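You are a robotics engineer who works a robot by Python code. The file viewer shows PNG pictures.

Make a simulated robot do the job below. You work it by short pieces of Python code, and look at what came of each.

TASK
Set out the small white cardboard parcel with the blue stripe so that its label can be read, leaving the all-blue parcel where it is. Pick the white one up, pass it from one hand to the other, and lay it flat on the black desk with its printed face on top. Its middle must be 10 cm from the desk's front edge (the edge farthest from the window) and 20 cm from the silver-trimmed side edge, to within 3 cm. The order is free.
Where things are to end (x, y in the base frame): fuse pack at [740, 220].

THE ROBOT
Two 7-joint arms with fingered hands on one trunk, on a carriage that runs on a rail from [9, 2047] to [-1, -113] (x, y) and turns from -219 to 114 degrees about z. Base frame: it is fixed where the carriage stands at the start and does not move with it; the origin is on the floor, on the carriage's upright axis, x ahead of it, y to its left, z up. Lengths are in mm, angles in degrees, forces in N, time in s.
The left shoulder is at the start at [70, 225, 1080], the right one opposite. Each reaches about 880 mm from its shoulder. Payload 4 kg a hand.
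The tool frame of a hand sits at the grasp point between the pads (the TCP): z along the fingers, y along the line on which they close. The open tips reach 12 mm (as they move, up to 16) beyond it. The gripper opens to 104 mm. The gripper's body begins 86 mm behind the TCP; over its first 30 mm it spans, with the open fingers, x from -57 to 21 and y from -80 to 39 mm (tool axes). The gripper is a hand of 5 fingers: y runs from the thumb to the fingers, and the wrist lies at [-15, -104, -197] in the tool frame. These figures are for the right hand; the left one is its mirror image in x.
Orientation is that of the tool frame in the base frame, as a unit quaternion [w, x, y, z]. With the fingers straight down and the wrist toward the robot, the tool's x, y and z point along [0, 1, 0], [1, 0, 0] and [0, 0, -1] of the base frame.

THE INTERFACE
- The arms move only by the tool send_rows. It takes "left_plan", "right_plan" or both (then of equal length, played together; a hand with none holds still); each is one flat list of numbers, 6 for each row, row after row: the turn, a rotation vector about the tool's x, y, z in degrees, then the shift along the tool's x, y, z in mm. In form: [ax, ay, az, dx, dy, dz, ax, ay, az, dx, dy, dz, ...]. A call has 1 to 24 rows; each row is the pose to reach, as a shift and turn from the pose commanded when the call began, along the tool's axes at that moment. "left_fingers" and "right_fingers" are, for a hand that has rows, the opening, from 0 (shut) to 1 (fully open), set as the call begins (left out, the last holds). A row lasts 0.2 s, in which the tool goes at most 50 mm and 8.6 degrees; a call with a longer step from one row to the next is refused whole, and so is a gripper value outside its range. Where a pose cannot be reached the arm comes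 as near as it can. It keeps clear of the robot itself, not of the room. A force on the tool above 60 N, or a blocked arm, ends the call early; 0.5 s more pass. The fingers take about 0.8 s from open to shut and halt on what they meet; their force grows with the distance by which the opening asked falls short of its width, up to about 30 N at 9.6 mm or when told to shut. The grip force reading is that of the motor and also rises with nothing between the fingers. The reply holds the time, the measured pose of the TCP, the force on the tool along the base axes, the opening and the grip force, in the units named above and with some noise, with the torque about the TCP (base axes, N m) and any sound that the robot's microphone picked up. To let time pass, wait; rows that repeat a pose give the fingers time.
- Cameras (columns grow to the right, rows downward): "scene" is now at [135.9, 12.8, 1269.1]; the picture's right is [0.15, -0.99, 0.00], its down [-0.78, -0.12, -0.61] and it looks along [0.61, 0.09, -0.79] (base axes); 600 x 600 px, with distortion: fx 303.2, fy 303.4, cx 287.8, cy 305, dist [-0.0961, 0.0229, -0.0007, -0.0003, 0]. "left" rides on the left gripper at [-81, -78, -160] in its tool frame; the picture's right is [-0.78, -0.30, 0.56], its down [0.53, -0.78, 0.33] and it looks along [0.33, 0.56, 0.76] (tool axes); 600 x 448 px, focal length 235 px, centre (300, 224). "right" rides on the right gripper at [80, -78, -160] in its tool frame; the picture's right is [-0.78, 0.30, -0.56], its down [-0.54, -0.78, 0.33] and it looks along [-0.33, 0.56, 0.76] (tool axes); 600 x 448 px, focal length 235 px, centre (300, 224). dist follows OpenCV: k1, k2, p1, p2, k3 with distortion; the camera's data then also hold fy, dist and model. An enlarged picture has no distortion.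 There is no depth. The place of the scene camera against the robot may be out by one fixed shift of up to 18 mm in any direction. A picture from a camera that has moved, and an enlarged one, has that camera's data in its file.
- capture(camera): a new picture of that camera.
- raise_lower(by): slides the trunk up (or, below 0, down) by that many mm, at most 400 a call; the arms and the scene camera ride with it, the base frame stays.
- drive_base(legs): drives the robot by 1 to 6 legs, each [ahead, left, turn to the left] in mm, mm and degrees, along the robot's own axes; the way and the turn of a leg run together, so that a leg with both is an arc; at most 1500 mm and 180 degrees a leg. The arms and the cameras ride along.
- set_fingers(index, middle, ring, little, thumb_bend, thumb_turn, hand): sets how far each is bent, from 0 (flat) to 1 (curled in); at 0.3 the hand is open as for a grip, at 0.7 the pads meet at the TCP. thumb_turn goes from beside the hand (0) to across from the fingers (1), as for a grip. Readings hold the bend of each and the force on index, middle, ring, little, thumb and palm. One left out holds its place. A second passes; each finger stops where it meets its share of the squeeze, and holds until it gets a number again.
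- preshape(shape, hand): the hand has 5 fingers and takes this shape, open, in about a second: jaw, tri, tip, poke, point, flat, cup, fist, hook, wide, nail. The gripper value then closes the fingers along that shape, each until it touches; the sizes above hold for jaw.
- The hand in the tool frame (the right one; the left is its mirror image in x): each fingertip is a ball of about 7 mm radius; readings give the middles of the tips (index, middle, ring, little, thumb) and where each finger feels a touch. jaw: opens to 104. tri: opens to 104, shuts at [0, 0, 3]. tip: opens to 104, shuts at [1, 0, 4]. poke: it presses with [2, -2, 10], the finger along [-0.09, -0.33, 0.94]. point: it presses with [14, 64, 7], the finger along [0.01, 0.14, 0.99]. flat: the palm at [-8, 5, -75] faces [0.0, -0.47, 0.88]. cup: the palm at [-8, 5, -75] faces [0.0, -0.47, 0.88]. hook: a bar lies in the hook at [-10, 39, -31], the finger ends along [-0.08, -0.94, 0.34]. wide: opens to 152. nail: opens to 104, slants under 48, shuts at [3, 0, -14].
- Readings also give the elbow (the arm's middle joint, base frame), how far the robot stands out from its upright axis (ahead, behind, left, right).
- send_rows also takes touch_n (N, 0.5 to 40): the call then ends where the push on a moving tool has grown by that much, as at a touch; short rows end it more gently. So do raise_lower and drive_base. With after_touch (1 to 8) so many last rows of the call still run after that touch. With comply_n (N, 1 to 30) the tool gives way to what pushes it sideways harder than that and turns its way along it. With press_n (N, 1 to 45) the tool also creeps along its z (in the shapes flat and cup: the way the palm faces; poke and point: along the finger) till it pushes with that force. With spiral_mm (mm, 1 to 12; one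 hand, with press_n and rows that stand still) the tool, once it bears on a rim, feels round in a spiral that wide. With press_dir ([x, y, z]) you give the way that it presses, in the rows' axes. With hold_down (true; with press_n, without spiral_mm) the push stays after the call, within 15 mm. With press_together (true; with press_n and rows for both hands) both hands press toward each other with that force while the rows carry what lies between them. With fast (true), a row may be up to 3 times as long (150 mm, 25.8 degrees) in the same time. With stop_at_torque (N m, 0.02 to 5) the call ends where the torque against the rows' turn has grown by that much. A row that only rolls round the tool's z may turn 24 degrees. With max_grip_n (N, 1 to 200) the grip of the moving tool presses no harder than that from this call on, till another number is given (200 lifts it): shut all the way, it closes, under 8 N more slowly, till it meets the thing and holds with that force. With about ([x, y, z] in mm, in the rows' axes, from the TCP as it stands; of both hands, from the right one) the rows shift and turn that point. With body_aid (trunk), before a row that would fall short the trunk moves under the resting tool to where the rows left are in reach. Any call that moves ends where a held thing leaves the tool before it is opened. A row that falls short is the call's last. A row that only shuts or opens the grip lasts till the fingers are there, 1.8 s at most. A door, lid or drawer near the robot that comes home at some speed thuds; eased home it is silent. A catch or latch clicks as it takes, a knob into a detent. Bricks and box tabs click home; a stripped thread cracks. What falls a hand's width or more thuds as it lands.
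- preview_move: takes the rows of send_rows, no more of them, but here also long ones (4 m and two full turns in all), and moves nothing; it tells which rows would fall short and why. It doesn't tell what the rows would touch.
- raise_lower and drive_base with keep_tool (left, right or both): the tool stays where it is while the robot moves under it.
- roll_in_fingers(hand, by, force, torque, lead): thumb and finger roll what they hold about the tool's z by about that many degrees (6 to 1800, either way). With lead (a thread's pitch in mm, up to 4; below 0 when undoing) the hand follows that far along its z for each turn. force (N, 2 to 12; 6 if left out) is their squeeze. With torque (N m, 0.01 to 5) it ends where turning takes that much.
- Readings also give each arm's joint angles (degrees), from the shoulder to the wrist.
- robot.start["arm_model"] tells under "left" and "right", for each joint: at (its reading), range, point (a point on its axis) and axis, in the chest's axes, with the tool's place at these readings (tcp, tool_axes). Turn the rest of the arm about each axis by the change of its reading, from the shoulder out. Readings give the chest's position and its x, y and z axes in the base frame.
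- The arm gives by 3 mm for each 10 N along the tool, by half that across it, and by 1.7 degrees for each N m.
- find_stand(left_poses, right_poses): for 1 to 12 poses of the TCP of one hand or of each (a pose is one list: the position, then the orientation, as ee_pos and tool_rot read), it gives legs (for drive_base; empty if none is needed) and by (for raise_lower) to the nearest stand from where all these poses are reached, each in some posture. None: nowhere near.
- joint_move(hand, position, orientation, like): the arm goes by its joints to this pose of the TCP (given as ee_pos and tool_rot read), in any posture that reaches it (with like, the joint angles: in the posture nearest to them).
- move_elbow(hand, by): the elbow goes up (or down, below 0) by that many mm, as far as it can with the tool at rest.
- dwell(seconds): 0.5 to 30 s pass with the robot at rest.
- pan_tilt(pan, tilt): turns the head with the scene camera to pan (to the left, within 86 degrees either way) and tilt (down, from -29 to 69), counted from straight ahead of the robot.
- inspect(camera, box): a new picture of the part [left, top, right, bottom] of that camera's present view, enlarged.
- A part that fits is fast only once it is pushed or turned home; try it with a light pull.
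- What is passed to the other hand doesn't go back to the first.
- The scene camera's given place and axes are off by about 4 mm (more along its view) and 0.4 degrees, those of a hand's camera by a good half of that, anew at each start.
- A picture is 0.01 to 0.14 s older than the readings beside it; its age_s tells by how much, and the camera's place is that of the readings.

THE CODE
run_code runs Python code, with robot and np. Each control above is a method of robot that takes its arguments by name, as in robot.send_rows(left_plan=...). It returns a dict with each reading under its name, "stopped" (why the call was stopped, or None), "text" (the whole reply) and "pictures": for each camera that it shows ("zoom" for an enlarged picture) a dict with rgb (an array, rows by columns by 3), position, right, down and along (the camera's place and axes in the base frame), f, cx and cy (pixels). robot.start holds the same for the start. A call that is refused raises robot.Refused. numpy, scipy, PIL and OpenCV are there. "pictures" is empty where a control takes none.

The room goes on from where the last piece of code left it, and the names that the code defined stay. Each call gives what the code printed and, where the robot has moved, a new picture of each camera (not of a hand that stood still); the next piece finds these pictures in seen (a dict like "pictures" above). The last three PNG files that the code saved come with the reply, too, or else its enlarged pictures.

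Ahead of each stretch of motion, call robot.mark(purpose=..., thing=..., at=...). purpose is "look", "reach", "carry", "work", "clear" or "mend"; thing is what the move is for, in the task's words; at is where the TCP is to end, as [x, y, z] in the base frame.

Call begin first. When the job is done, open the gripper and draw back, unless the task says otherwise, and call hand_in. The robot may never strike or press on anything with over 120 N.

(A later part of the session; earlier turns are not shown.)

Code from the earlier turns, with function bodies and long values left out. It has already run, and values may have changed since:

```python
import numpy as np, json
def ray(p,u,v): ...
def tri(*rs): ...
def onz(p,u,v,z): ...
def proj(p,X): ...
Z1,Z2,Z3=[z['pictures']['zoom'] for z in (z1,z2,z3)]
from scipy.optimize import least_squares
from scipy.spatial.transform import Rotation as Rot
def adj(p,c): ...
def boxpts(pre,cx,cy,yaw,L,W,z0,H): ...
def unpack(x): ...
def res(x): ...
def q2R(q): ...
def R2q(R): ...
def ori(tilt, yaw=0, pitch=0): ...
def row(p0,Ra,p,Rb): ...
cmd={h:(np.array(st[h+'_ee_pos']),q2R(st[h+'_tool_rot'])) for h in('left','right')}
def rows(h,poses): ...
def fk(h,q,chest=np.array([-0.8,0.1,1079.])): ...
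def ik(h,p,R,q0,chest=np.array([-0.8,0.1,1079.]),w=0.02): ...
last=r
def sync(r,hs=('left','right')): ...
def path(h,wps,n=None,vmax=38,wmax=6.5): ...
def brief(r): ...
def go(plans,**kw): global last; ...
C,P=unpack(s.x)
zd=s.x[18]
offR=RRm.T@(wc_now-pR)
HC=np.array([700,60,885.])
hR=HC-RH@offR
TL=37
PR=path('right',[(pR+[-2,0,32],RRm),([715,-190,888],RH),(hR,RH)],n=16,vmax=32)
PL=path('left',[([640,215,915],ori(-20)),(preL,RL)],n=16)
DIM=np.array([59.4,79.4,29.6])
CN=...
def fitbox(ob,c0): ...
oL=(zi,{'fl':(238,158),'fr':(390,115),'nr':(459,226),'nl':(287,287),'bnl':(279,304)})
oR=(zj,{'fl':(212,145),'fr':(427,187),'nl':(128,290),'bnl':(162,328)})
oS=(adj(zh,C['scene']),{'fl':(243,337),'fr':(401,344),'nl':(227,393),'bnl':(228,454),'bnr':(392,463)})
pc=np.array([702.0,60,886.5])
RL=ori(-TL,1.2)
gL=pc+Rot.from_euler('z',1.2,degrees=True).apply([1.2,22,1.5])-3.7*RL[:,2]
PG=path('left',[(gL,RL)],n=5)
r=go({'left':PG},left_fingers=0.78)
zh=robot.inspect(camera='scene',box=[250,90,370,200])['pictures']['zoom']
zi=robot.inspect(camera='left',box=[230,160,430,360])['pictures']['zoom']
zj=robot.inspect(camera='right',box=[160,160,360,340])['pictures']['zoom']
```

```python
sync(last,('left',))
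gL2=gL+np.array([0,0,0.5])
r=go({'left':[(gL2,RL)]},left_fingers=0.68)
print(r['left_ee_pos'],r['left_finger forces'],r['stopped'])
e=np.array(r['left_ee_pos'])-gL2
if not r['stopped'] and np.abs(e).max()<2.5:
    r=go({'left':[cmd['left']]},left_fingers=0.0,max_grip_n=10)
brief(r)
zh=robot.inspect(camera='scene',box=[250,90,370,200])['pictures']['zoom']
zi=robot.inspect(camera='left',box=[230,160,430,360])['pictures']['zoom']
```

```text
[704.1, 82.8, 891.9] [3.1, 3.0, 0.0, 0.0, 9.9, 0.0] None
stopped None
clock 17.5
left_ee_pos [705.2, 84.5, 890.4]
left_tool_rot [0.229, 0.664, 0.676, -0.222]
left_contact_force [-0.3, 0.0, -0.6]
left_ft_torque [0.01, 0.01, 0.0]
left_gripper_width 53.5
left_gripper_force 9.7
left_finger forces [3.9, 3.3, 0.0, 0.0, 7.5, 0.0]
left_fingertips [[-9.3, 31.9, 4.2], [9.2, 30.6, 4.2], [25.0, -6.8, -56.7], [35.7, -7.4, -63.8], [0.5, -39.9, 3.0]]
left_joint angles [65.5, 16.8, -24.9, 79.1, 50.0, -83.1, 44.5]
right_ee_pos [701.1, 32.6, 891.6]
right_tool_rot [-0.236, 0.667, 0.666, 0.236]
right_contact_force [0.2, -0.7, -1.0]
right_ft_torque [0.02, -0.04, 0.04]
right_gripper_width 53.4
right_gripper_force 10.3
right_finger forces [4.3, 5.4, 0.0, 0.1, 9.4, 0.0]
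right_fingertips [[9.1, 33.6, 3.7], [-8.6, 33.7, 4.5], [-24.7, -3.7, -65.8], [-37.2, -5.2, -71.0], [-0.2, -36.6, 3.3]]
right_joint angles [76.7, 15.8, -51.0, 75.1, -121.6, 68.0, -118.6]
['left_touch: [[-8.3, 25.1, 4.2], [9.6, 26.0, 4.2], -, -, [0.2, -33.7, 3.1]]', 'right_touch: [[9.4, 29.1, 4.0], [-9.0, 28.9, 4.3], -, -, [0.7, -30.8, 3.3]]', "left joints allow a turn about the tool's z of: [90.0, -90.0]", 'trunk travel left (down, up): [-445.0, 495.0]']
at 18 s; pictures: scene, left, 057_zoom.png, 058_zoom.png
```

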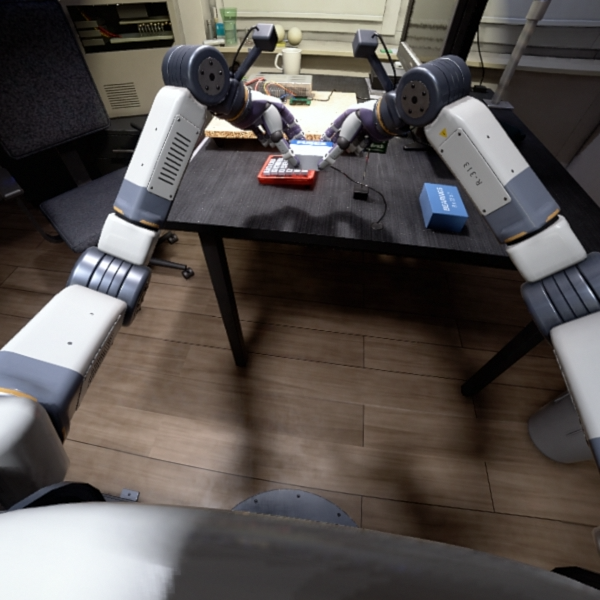

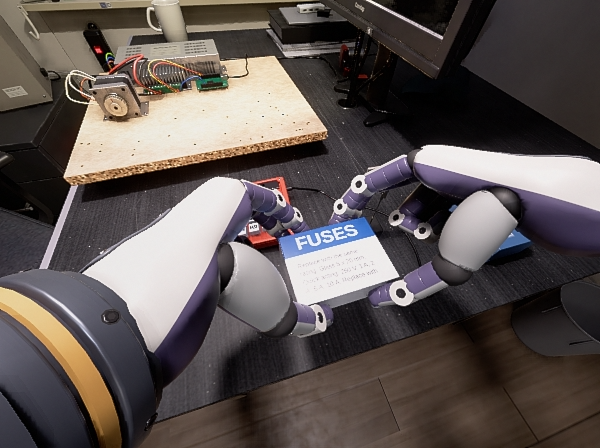

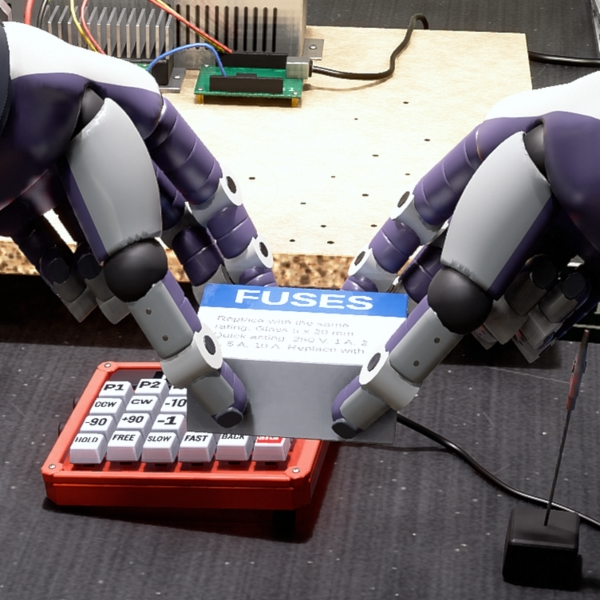

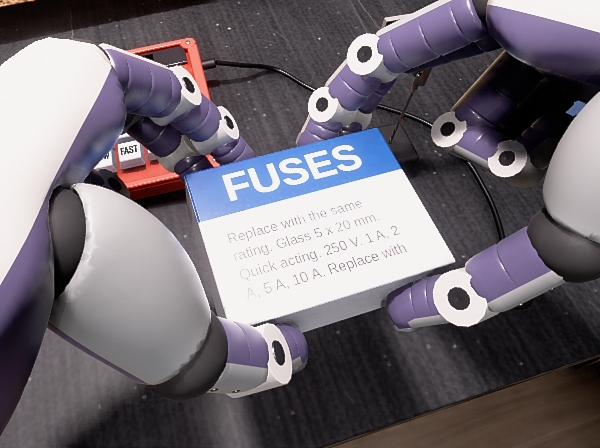

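```python
sync(last)
pR,RRm=cmd['right']
outR=np.array([640,-110,960.])
robot.mark(purpose='clear',thing='small white cardboard parcel with the blue stripe',at=[float(v) for v in outR])
r=go({'right':[cmd['right']]},right_fingers=0.88)
print(r['stopped'],r['right_gripper_width'],r['right_finger forces'],r['left_finger forces'],r['left_gripper_width'])
if not r['stopped'] and r['right_gripper_width']>78 and r['left_finger forces'][4]>4:
    PRo=path('right',[(pR-55*RRm[:,2],RRm),(outR,ori(32))],n=8)
    r=go({'right':PRo})
brief(r)
zh=robot.inspect(camera='scene',box=[250,90,370,200])['pictures']['zoom']
zi=robot.inspect(camera='left',box=[230,160,430,360])['pictures']['zoom']
zk=robot.inspect(camera='scene',box=[130,130,330,260])['pictures']['zoom']
```

```text
None 92.5 [0.0, 0.0, 0.1, 0.0, 0.0, 0.0] [5.3, 5.2, 0.1, 0.0, 10.4, 0.0] 53.1
stopped None
clock 21.2
left_ee_pos [705.4, 84.6, 890.2]
left_tool_rot [0.229, 0.664, 0.676, -0.222]
left_contact_force [0.2, -0.5, -0.1]
left_ft_torque [0.0, -0.04, -0.01]
left_gripper_width 52.6
left_gripper_force 9.4
left_finger forces [5.4, 5.0, 0.1, 0.1, 10.3, 0.0]
left_fingertips [[-8.8, 30.7, 3.1], [8.8, 29.6, 4.4], [25.1, -4.6, -66.1], [37.8, -5.6, -70.4], [0.5, -39.9, 3.0]]
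left_joint angles [65.3, 16.9, -24.9, 79.2, 50.0, -82.9, 44.5]
right_ee_pos [641.1, -110.7, 958.2]
right_tool_rot [-0.195, 0.681, 0.678, 0.194]
right_contact_force [1.0, 0.4, 0.0]
right_ft_torque [-0.04, -0.01, 0.02]
right_gripper_width 92.5
right_gripper_force 0.1
right_finger forces [0.0, 0.0, 0.1, 0.1, 0.0, 0.0]
right_fingertips [[8.7, 52.1, 3.5], [-9.1, 52.3, 4.3], [-25.0, -6.9, -56.4], [-36.3, -8.4, -62.6], [0.3, -54.3, 2.3]]
right_joint angles [80.4, 33.8, -44.7, 89.9, -110.8, 83.4, -123.0]
['left_touch: [[-8.8, 24.6, 4.2], [8.7, 25.3, 4.3], -, -, [-0.3, -35.4, 3.1]]', "right joints allow a turn about the tool's z of: [110.0, -40.0]", 'trunk travel left (down, up): [-445.0, 495.0]']
at 21 s; pictures: scene, right, 062_zoom.png, 063_zoom.png, 064_zoom.png
```

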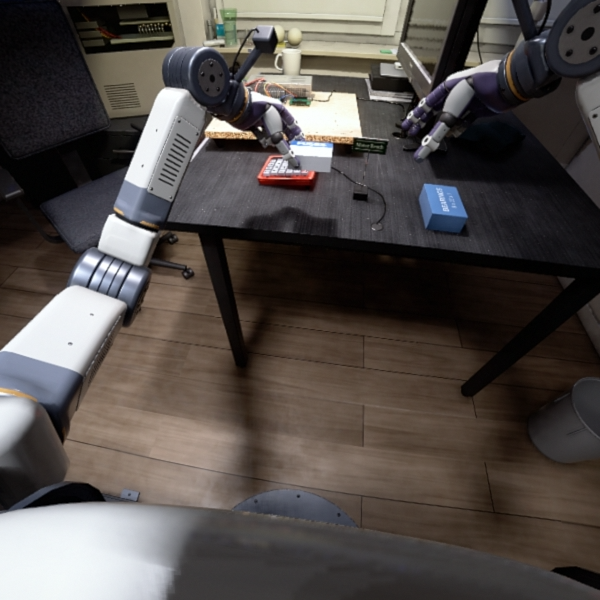

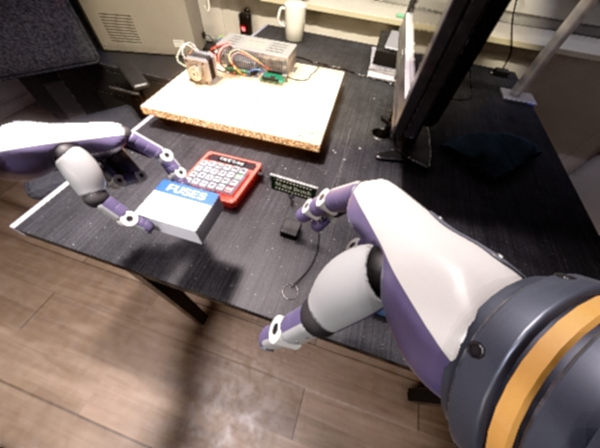

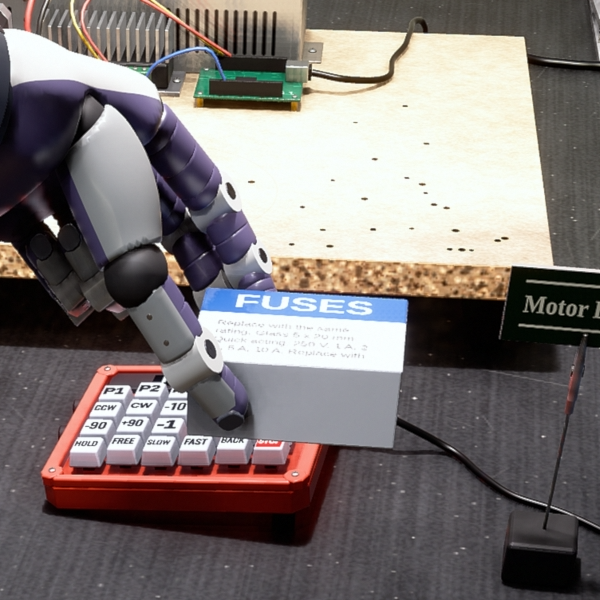

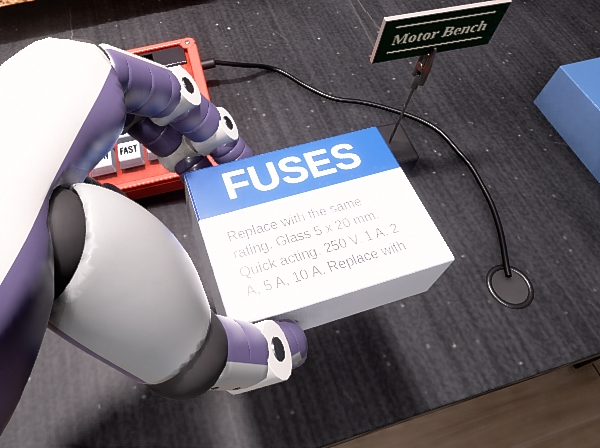

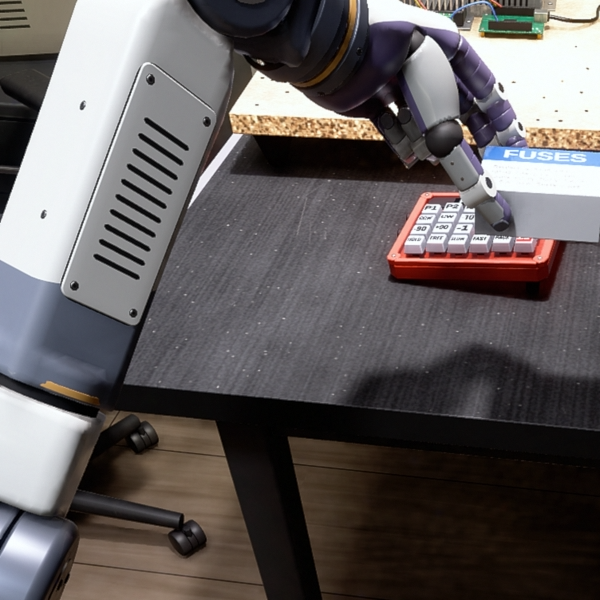

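```python
oL=(zi,{'fl':(186,174),'fr':(376,126),'nr':(454,258),'bnr':(429,290)})
oS=(adj(zh,C['scene']),{'fl':(206,288),'fr':(409,298),'nr':(402,373),'bnr':(393,448),'bnl':(186,437)})
for ob in([oL],[oS],[oL,oS]): print(fitbox(ob,HC))
xb,_=fitbox([oL,oS],HC)
sync(last)
pL,RLm=cmd['left']
Rb=Rot.from_rotvec(np.radians(xb[3:])).as_matrix()
offL=RLm.T@(xb[:3]-pL);Rrel=Rb.T@RLm
Z3a=adj(Z3,C['scene']);zka=adj(zk,C['scene'])
print('edges',[onz(Z3a,*uv,zd) for uv in [(66,375),(58,374),(300,402),(170,190)]],[onz(zka,*uv,zd) for uv in[(130,385),(590,422),(396,278),(190,215)]])
T=np.array([740,220,zd+DIM[2]/2])
Rp=Rrel;pP=T-Rp@offL
print(offL,pP,Rp)
for t in last['left_fingertips']:print(pP+Rp@np.array(t))
PC=path('left',[([722,200,850],Rp),(pP+[0,0,10],Rp)],n=10)
print(np.array([p for p,_ in PC]))
print(robot.preview_move(left_plan=rows('left',PC+[(pP-[0,0,5],Rp)]))['text'])
```

```text
(array([703.5,  57.6, 885.7,  -1.9,   0.8,   0.6]), np.float64(0.7549706518186667))
(array([697.9,  57.6, 888.9,  -0.4,  -0.4,   0.6]), np.float64(1.7807243092436238))
(array([703. ,  57.8, 886.5,  -0.2,  -0.4,   1.3]), np.float64(2.5509396563004714))
edges [array([643.2, 413.6, 749.7]), array([643.4, 423.4, 749.7]), array([639.7, 139.7, 749.7]), array([1050.7,  417.6,  749.7])] [array([642.5, 359.7, 749.7]), array([649. ,   8.8, 749.7]), array([820.7, 189. , 749.7]), array([901.8, 405.6, 749.7])]
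[-19.1  -2.9  19.1] [743.  246.7 768.2] [[ 0.   1.  -0. ]
 [ 0.8 -0.  -0.6]
 [-0.6 -0.  -0.8]]
[773.7 237.7 771. ]
[772.6 251.  759.4]
[738.7 306.6 805.9]
[737.8 319.3 801.7]
[703.1 245.5 765.7]
[[706.5  99.3 889.1]
 [708.3 119.4 885.9]
 [711.1 142.4 879.6]
 [714.7 165.8 870.1]
 [719.  187.5 858.3]
 [723.7 206.  845.2]
 [729.  221.4 827.9]
 [734.6 233.4 808.6]
 [739.5 241.7 791.1]
 [743.  246.7 778.2]]
every row is in reach
left fingertips at the last pose, as now bent (base frame): [[771.0, 237.0, 767.0], [771.0, 251.0, 756.0], [737.0, 306.0, 803.0], [735.0, 319.0, 800.0], [701.0, 245.0, 763.0]]
at 21 s; pictures: scene
```

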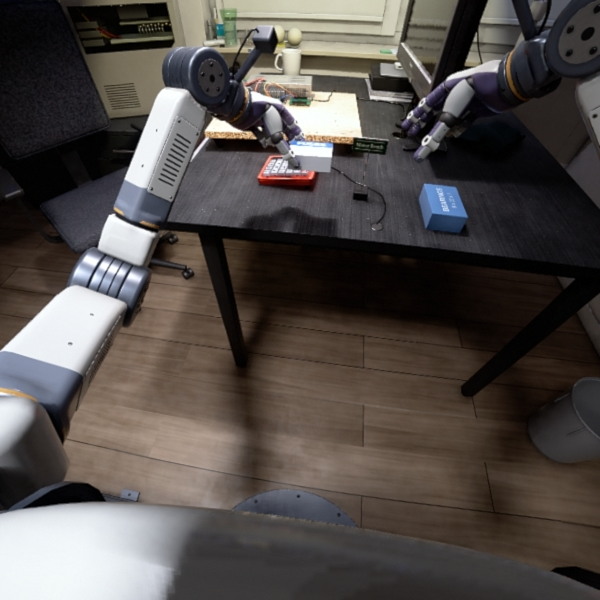

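```python
robot.mark(purpose='carry',thing='small white cardboard parcel with the blue stripe',at=[float(v) for v in pP])
r=go({'left':PC})
print(r['stopped'],r['left_ee_pos'],r['left_contact_force'],r['left_finger forces'])
if not r['stopped']:
    sync(r,('left',))
    p1=cmd['left'][0]
    tgt=pP-[0,0,4]
    PD=[(p1+(tgt-p1)*u,Rp) for u in (0.25,0.45,0.6,0.72,0.82,0.91,1.0)]
    r=go({'left':PD},touch_n=2.0)
brief(r);print(r['text'][:400])
zh=robot.inspect(camera='scene',box=[190,140,310,240])['pictures']['zoom']
zi=robot.inspect(camera='left',box=[230,160,430,360])['pictures']['zoom']
```

```text
None [739.7, 247.2, 778.4] [0.1, 1.1, -0.3] [5.0, 5.4, 0.1, 0.0, 10.3, 0.0]
stopped stopped in row 7 (left hand): the force on the tool changed by as much as was asked; the commanded pose now lies on the row's line, as far along as the tool got
clock 25.8
left_ee_pos [743.3, 245.9, 768.5]
left_tool_rot [0.223, 0.672, 0.669, -0.226]
left_contact_force [0.6, 0.4, 1.5]
left_ft_torque [0.01, -0.04, -0.03]
left_gripper_width 52.5
left_gripper_force 10.4
left_finger forces [5.3, 5.0, 0.0, 0.1, 10.1, 0.0]
left_fingertips [[-8.8, 30.7, 3.1], [8.8, 29.6, 4.4], [25.1, -4.6, -66.1], [37.8, -5.6, -70.4], [-1.4, -40.3, 4.0]]
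left_joint angles [57.7, 25.9, -16.5, 60.2, 60.7, -73.3, 15.1]
right_ee_pos [640.9, -110.9, 958.2]
right_tool_rot [-0.196, 0.681, 0.679, 0.193]
right_contact_force [0.7, 0.4, -1.2]
right_ft_torque [0.04, 0.0, 0.03]
right_gripper_width 92.5
right_gripper_force 0.0
right_finger forces [0.1, 0.0, 0.0, 0.0, 0.0, 0.0]
right_fingertips [[8.7, 52.1, 3.5], [-9.1, 52.3, 4.3], [-25.0, -6.9, -56.4], [-36.3, -8.4, -62.6], [0.3, -54.3, 2.3]]
right_joint angles [80.4, 33.8, -44.7, 89.8, -110.7, 83.4, -123.0]
['left_touch: [[-9.7, 23.8, 4.1], [9.9, 25.1, 3.6], -, -, [-2.6, -35.3, 3.4]]', "left joints allow a turn about the tool's z of: [50.0, -80.0]", 'trunk travel left (down, up): [-447.0, 493.0]', "stopped in row 7 (left hand): the force on the tool changed by as much as was asked; the commanded pose now lies on the row's line, as far along as the tool got"]
clock: 25.8
left_ee_pos: [743.3, 245.9, 768.5]
left_tool_rot: [0.223, 0.672, 0.669, -0.226]
left_contact_force: [0.6, 0.4, 1.5]
left_ft_torque: [0.01, -0.04, -0.03]
left_gripper_width: 52.5
left_gripper_force: 10.4
left_shape: tri
left_bend: [0.52, 0.52, 1.0, 1.0, 0.49, 0.99]
left_finger forces: [5.3, 5.0, 0.0, 0.1, 10.1, 0.0]
left_fingertips: [[-8.8, 30.7, 3.1], [8.8, 29.6, 4.4], [25.1, -4.6, -66
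at 26 s; pictures: scene, left, 070_zoom.png, 071_zoom.png
```

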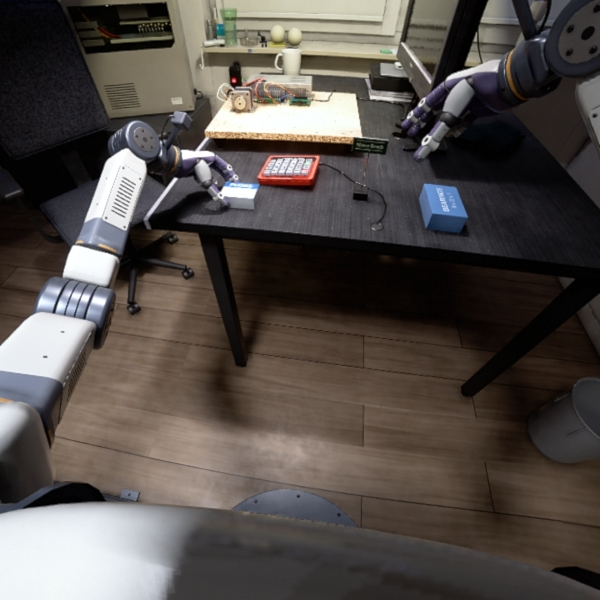

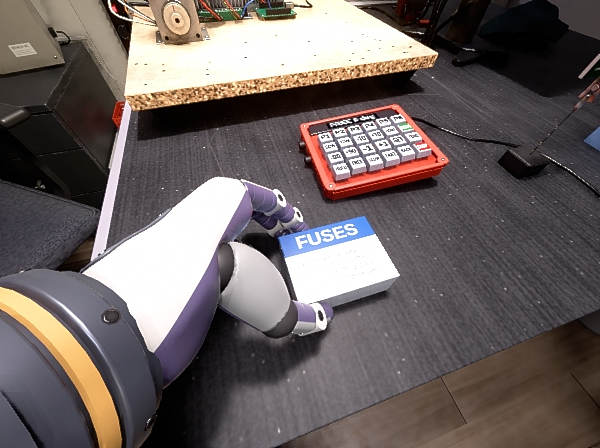

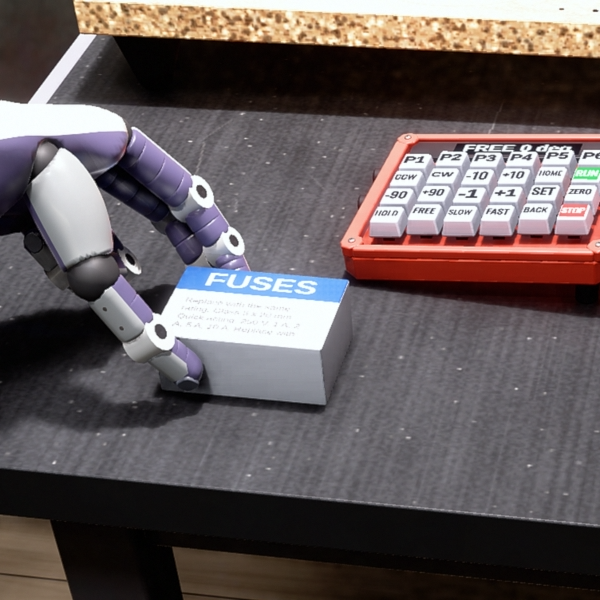

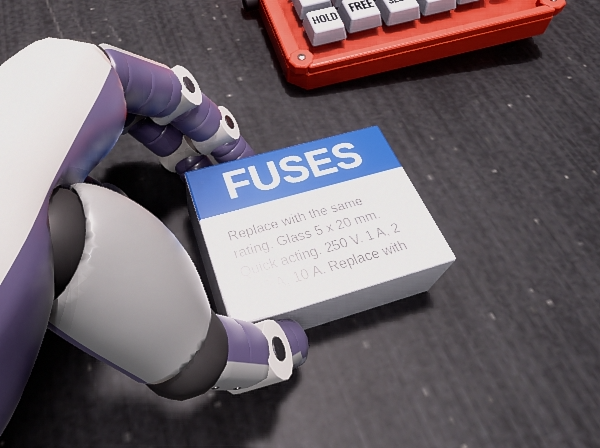

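```python
sync(last)
pL,RLm=cmd['left']
outL=np.array([660,285,900.])
robot.mark(purpose='clear',thing='small white cardboard parcel with the blue stripe',at=[float(v) for v in outL])
r=go({'left':[cmd['left']]},left_fingers=0.85)
print(r['stopped'],r['left_gripper_width'],r['left_finger forces'],r['left_contact_force'])
if not r['stopped'] and r['left_gripper_width']>76:
    PLo=path('left',[(pL+[0,22,55],RLm),(outL,ori(-28))],n=8)
    r=go({'left':PLo})
brief(r)
zh=robot.inspect(camera='scene',box=[190,140,310,240])['pictures']['zoom']
zi=robot.inspect(camera='left',box=[290,130,450,290])['pictures']['zoom']
zk=robot.inspect(camera='scene',box=[400,155,500,255])['pictures']['zoom']
```

```text
None 88.3 [0.1, 0.0, 0.1, 0.0, 0.1, 0.0] [0.6, 1.0, 0.3]
stopped None
clock 29.4
left_ee_pos [660.2, 285.6, 897.6]
left_tool_rot [0.169, 0.687, 0.687, -0.17]
left_contact_force [0.0, -0.4, 0.8]
left_ft_torque [-0.02, -0.02, -0.01]
left_gripper_width 88.4
left_gripper_force 0.1
left_finger forces [0.0, 0.1, 0.0, 0.1, 0.0, 0.0]
left_fingertips [[-8.1, 51.2, 3.9], [7.7, 50.7, 4.0], [24.9, -8.1, -56.6], [36.4, -9.6, -62.3], [0.6, -51.7, 3.1]]
left_joint angles [63.3, 35.9, -15.9, 81.6, 60.7, -93.3, 27.2]
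right_ee_pos [641.2, -110.9, 958.1]
right_tool_rot [-0.196, 0.681, 0.679, 0.193]
right_contact_force [0.4, 0.1, 0.3]
right_ft_torque [0.01, -0.02, 0.0]
right_gripper_width 92.5
right_gripper_force 0.1
right_finger forces [0.1, 0.0, 0.0, 0.1, 0.0, 0.0]
right_fingertips [[8.7, 52.1, 3.5], [-9.1, 52.3, 4.3], [-25.0, -6.9, -56.4], [-36.3, -8.4, -62.6], [0.3, -54.3, 2.3]]
right_joint angles [80.4, 33.8, -44.7, 89.8, -110.7, 83.4, -123.0]
["left joints allow a turn about the tool's z of: [90.0, -110.0]", 'trunk travel left (down, up): [-447.0, 493.0]']
at 29 s; pictures: scene, left, 075_zoom.png, 076_zoom.png, 077_zoom.png
```

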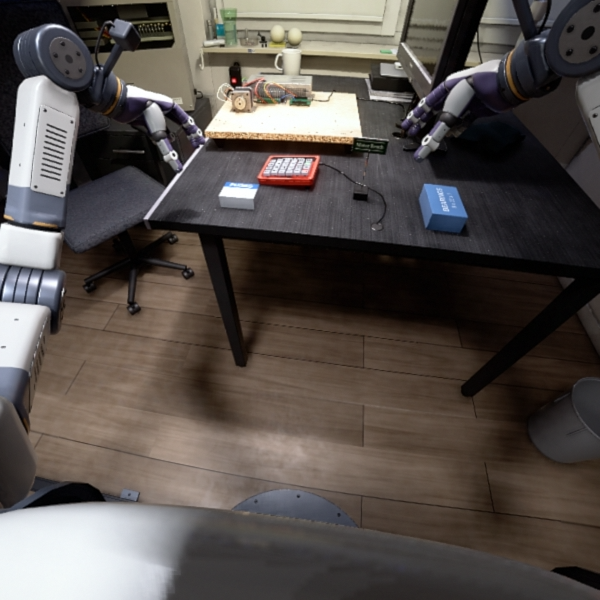

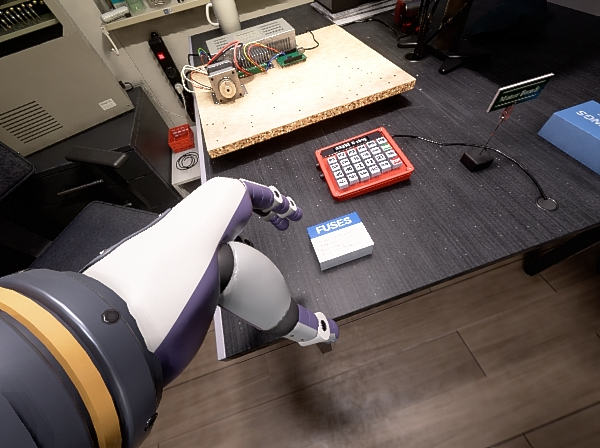

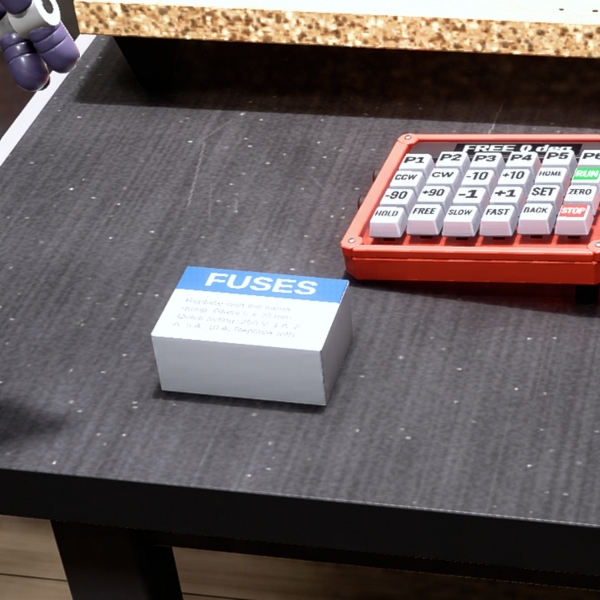

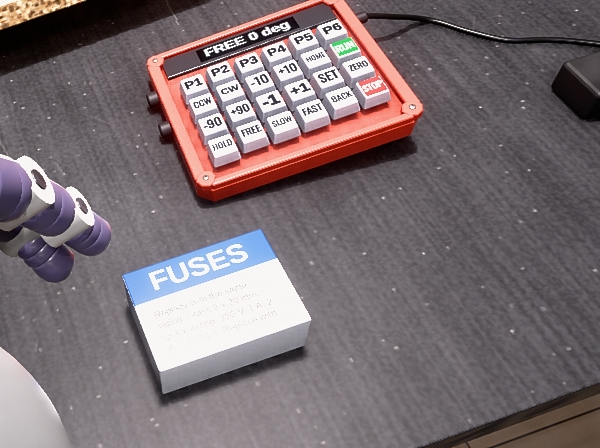

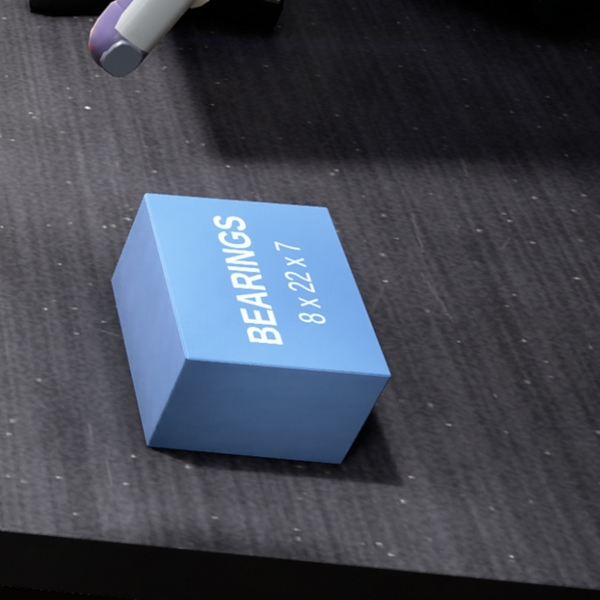

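```python
zha=adj(zh,C['scene'])
oS=(zha,{'fl':(187,266),'fr':(349,280),'nr':(320,351),'nl':(151,336),'bnr':(325,405),'bnl':(161,389)})
oL=(zi,{'fl':(123,275),'fr':(261,229),'nr':(312,319),'nl':(159,374),'bnl':(163,394)})
x,e=fitbox([oS,oL],T);print(x,e)
fe=[onz(zha,*uv,zd) for uv in[(0,468),(600,525)]]
Lp=seen['left'] if 'left' in seen else last['pictures']['left']
se=[onz(Lp,*uv,zd) for uv in[(218,359),(194,100)]]
print('front',fe,'side',se,'dist',x[0]-np.mean([p[0] for p in fe]),np.mean([p[1] for p in se])-x[1])
zka=adj(zk,C['scene'])
for n,uv in{'b_fl':(145,193),'b_nl':(186,359),'b_nr':(390,376),'b_fr':(328,208)}.items():print(n,onz(zka,*uv,P[n][2])-P[n])
```

```text
[740.6 220.6 763.5   0.2  -0.4  -0.3] 4.152737924110625
front [array([642.7, 315. , 749.7]), array([641.8,  44.3, 749.7])] side [array([644.6, 424.5, 749.7]), array([1325.1,  425.5,  749.7])] dist 98.28725001150133 204.37261878943244
b_fl [-0.1 -0.3  0. ]
b_nl [-0.7  0.2  0. ]
b_nr [-0.5  0.9  0. ]
b_fr [-1.   0.1  0. ]
at 29 s; pictures: none, as the robot has not moved
```

Request:
hand_in()

```text
Handed in.
```

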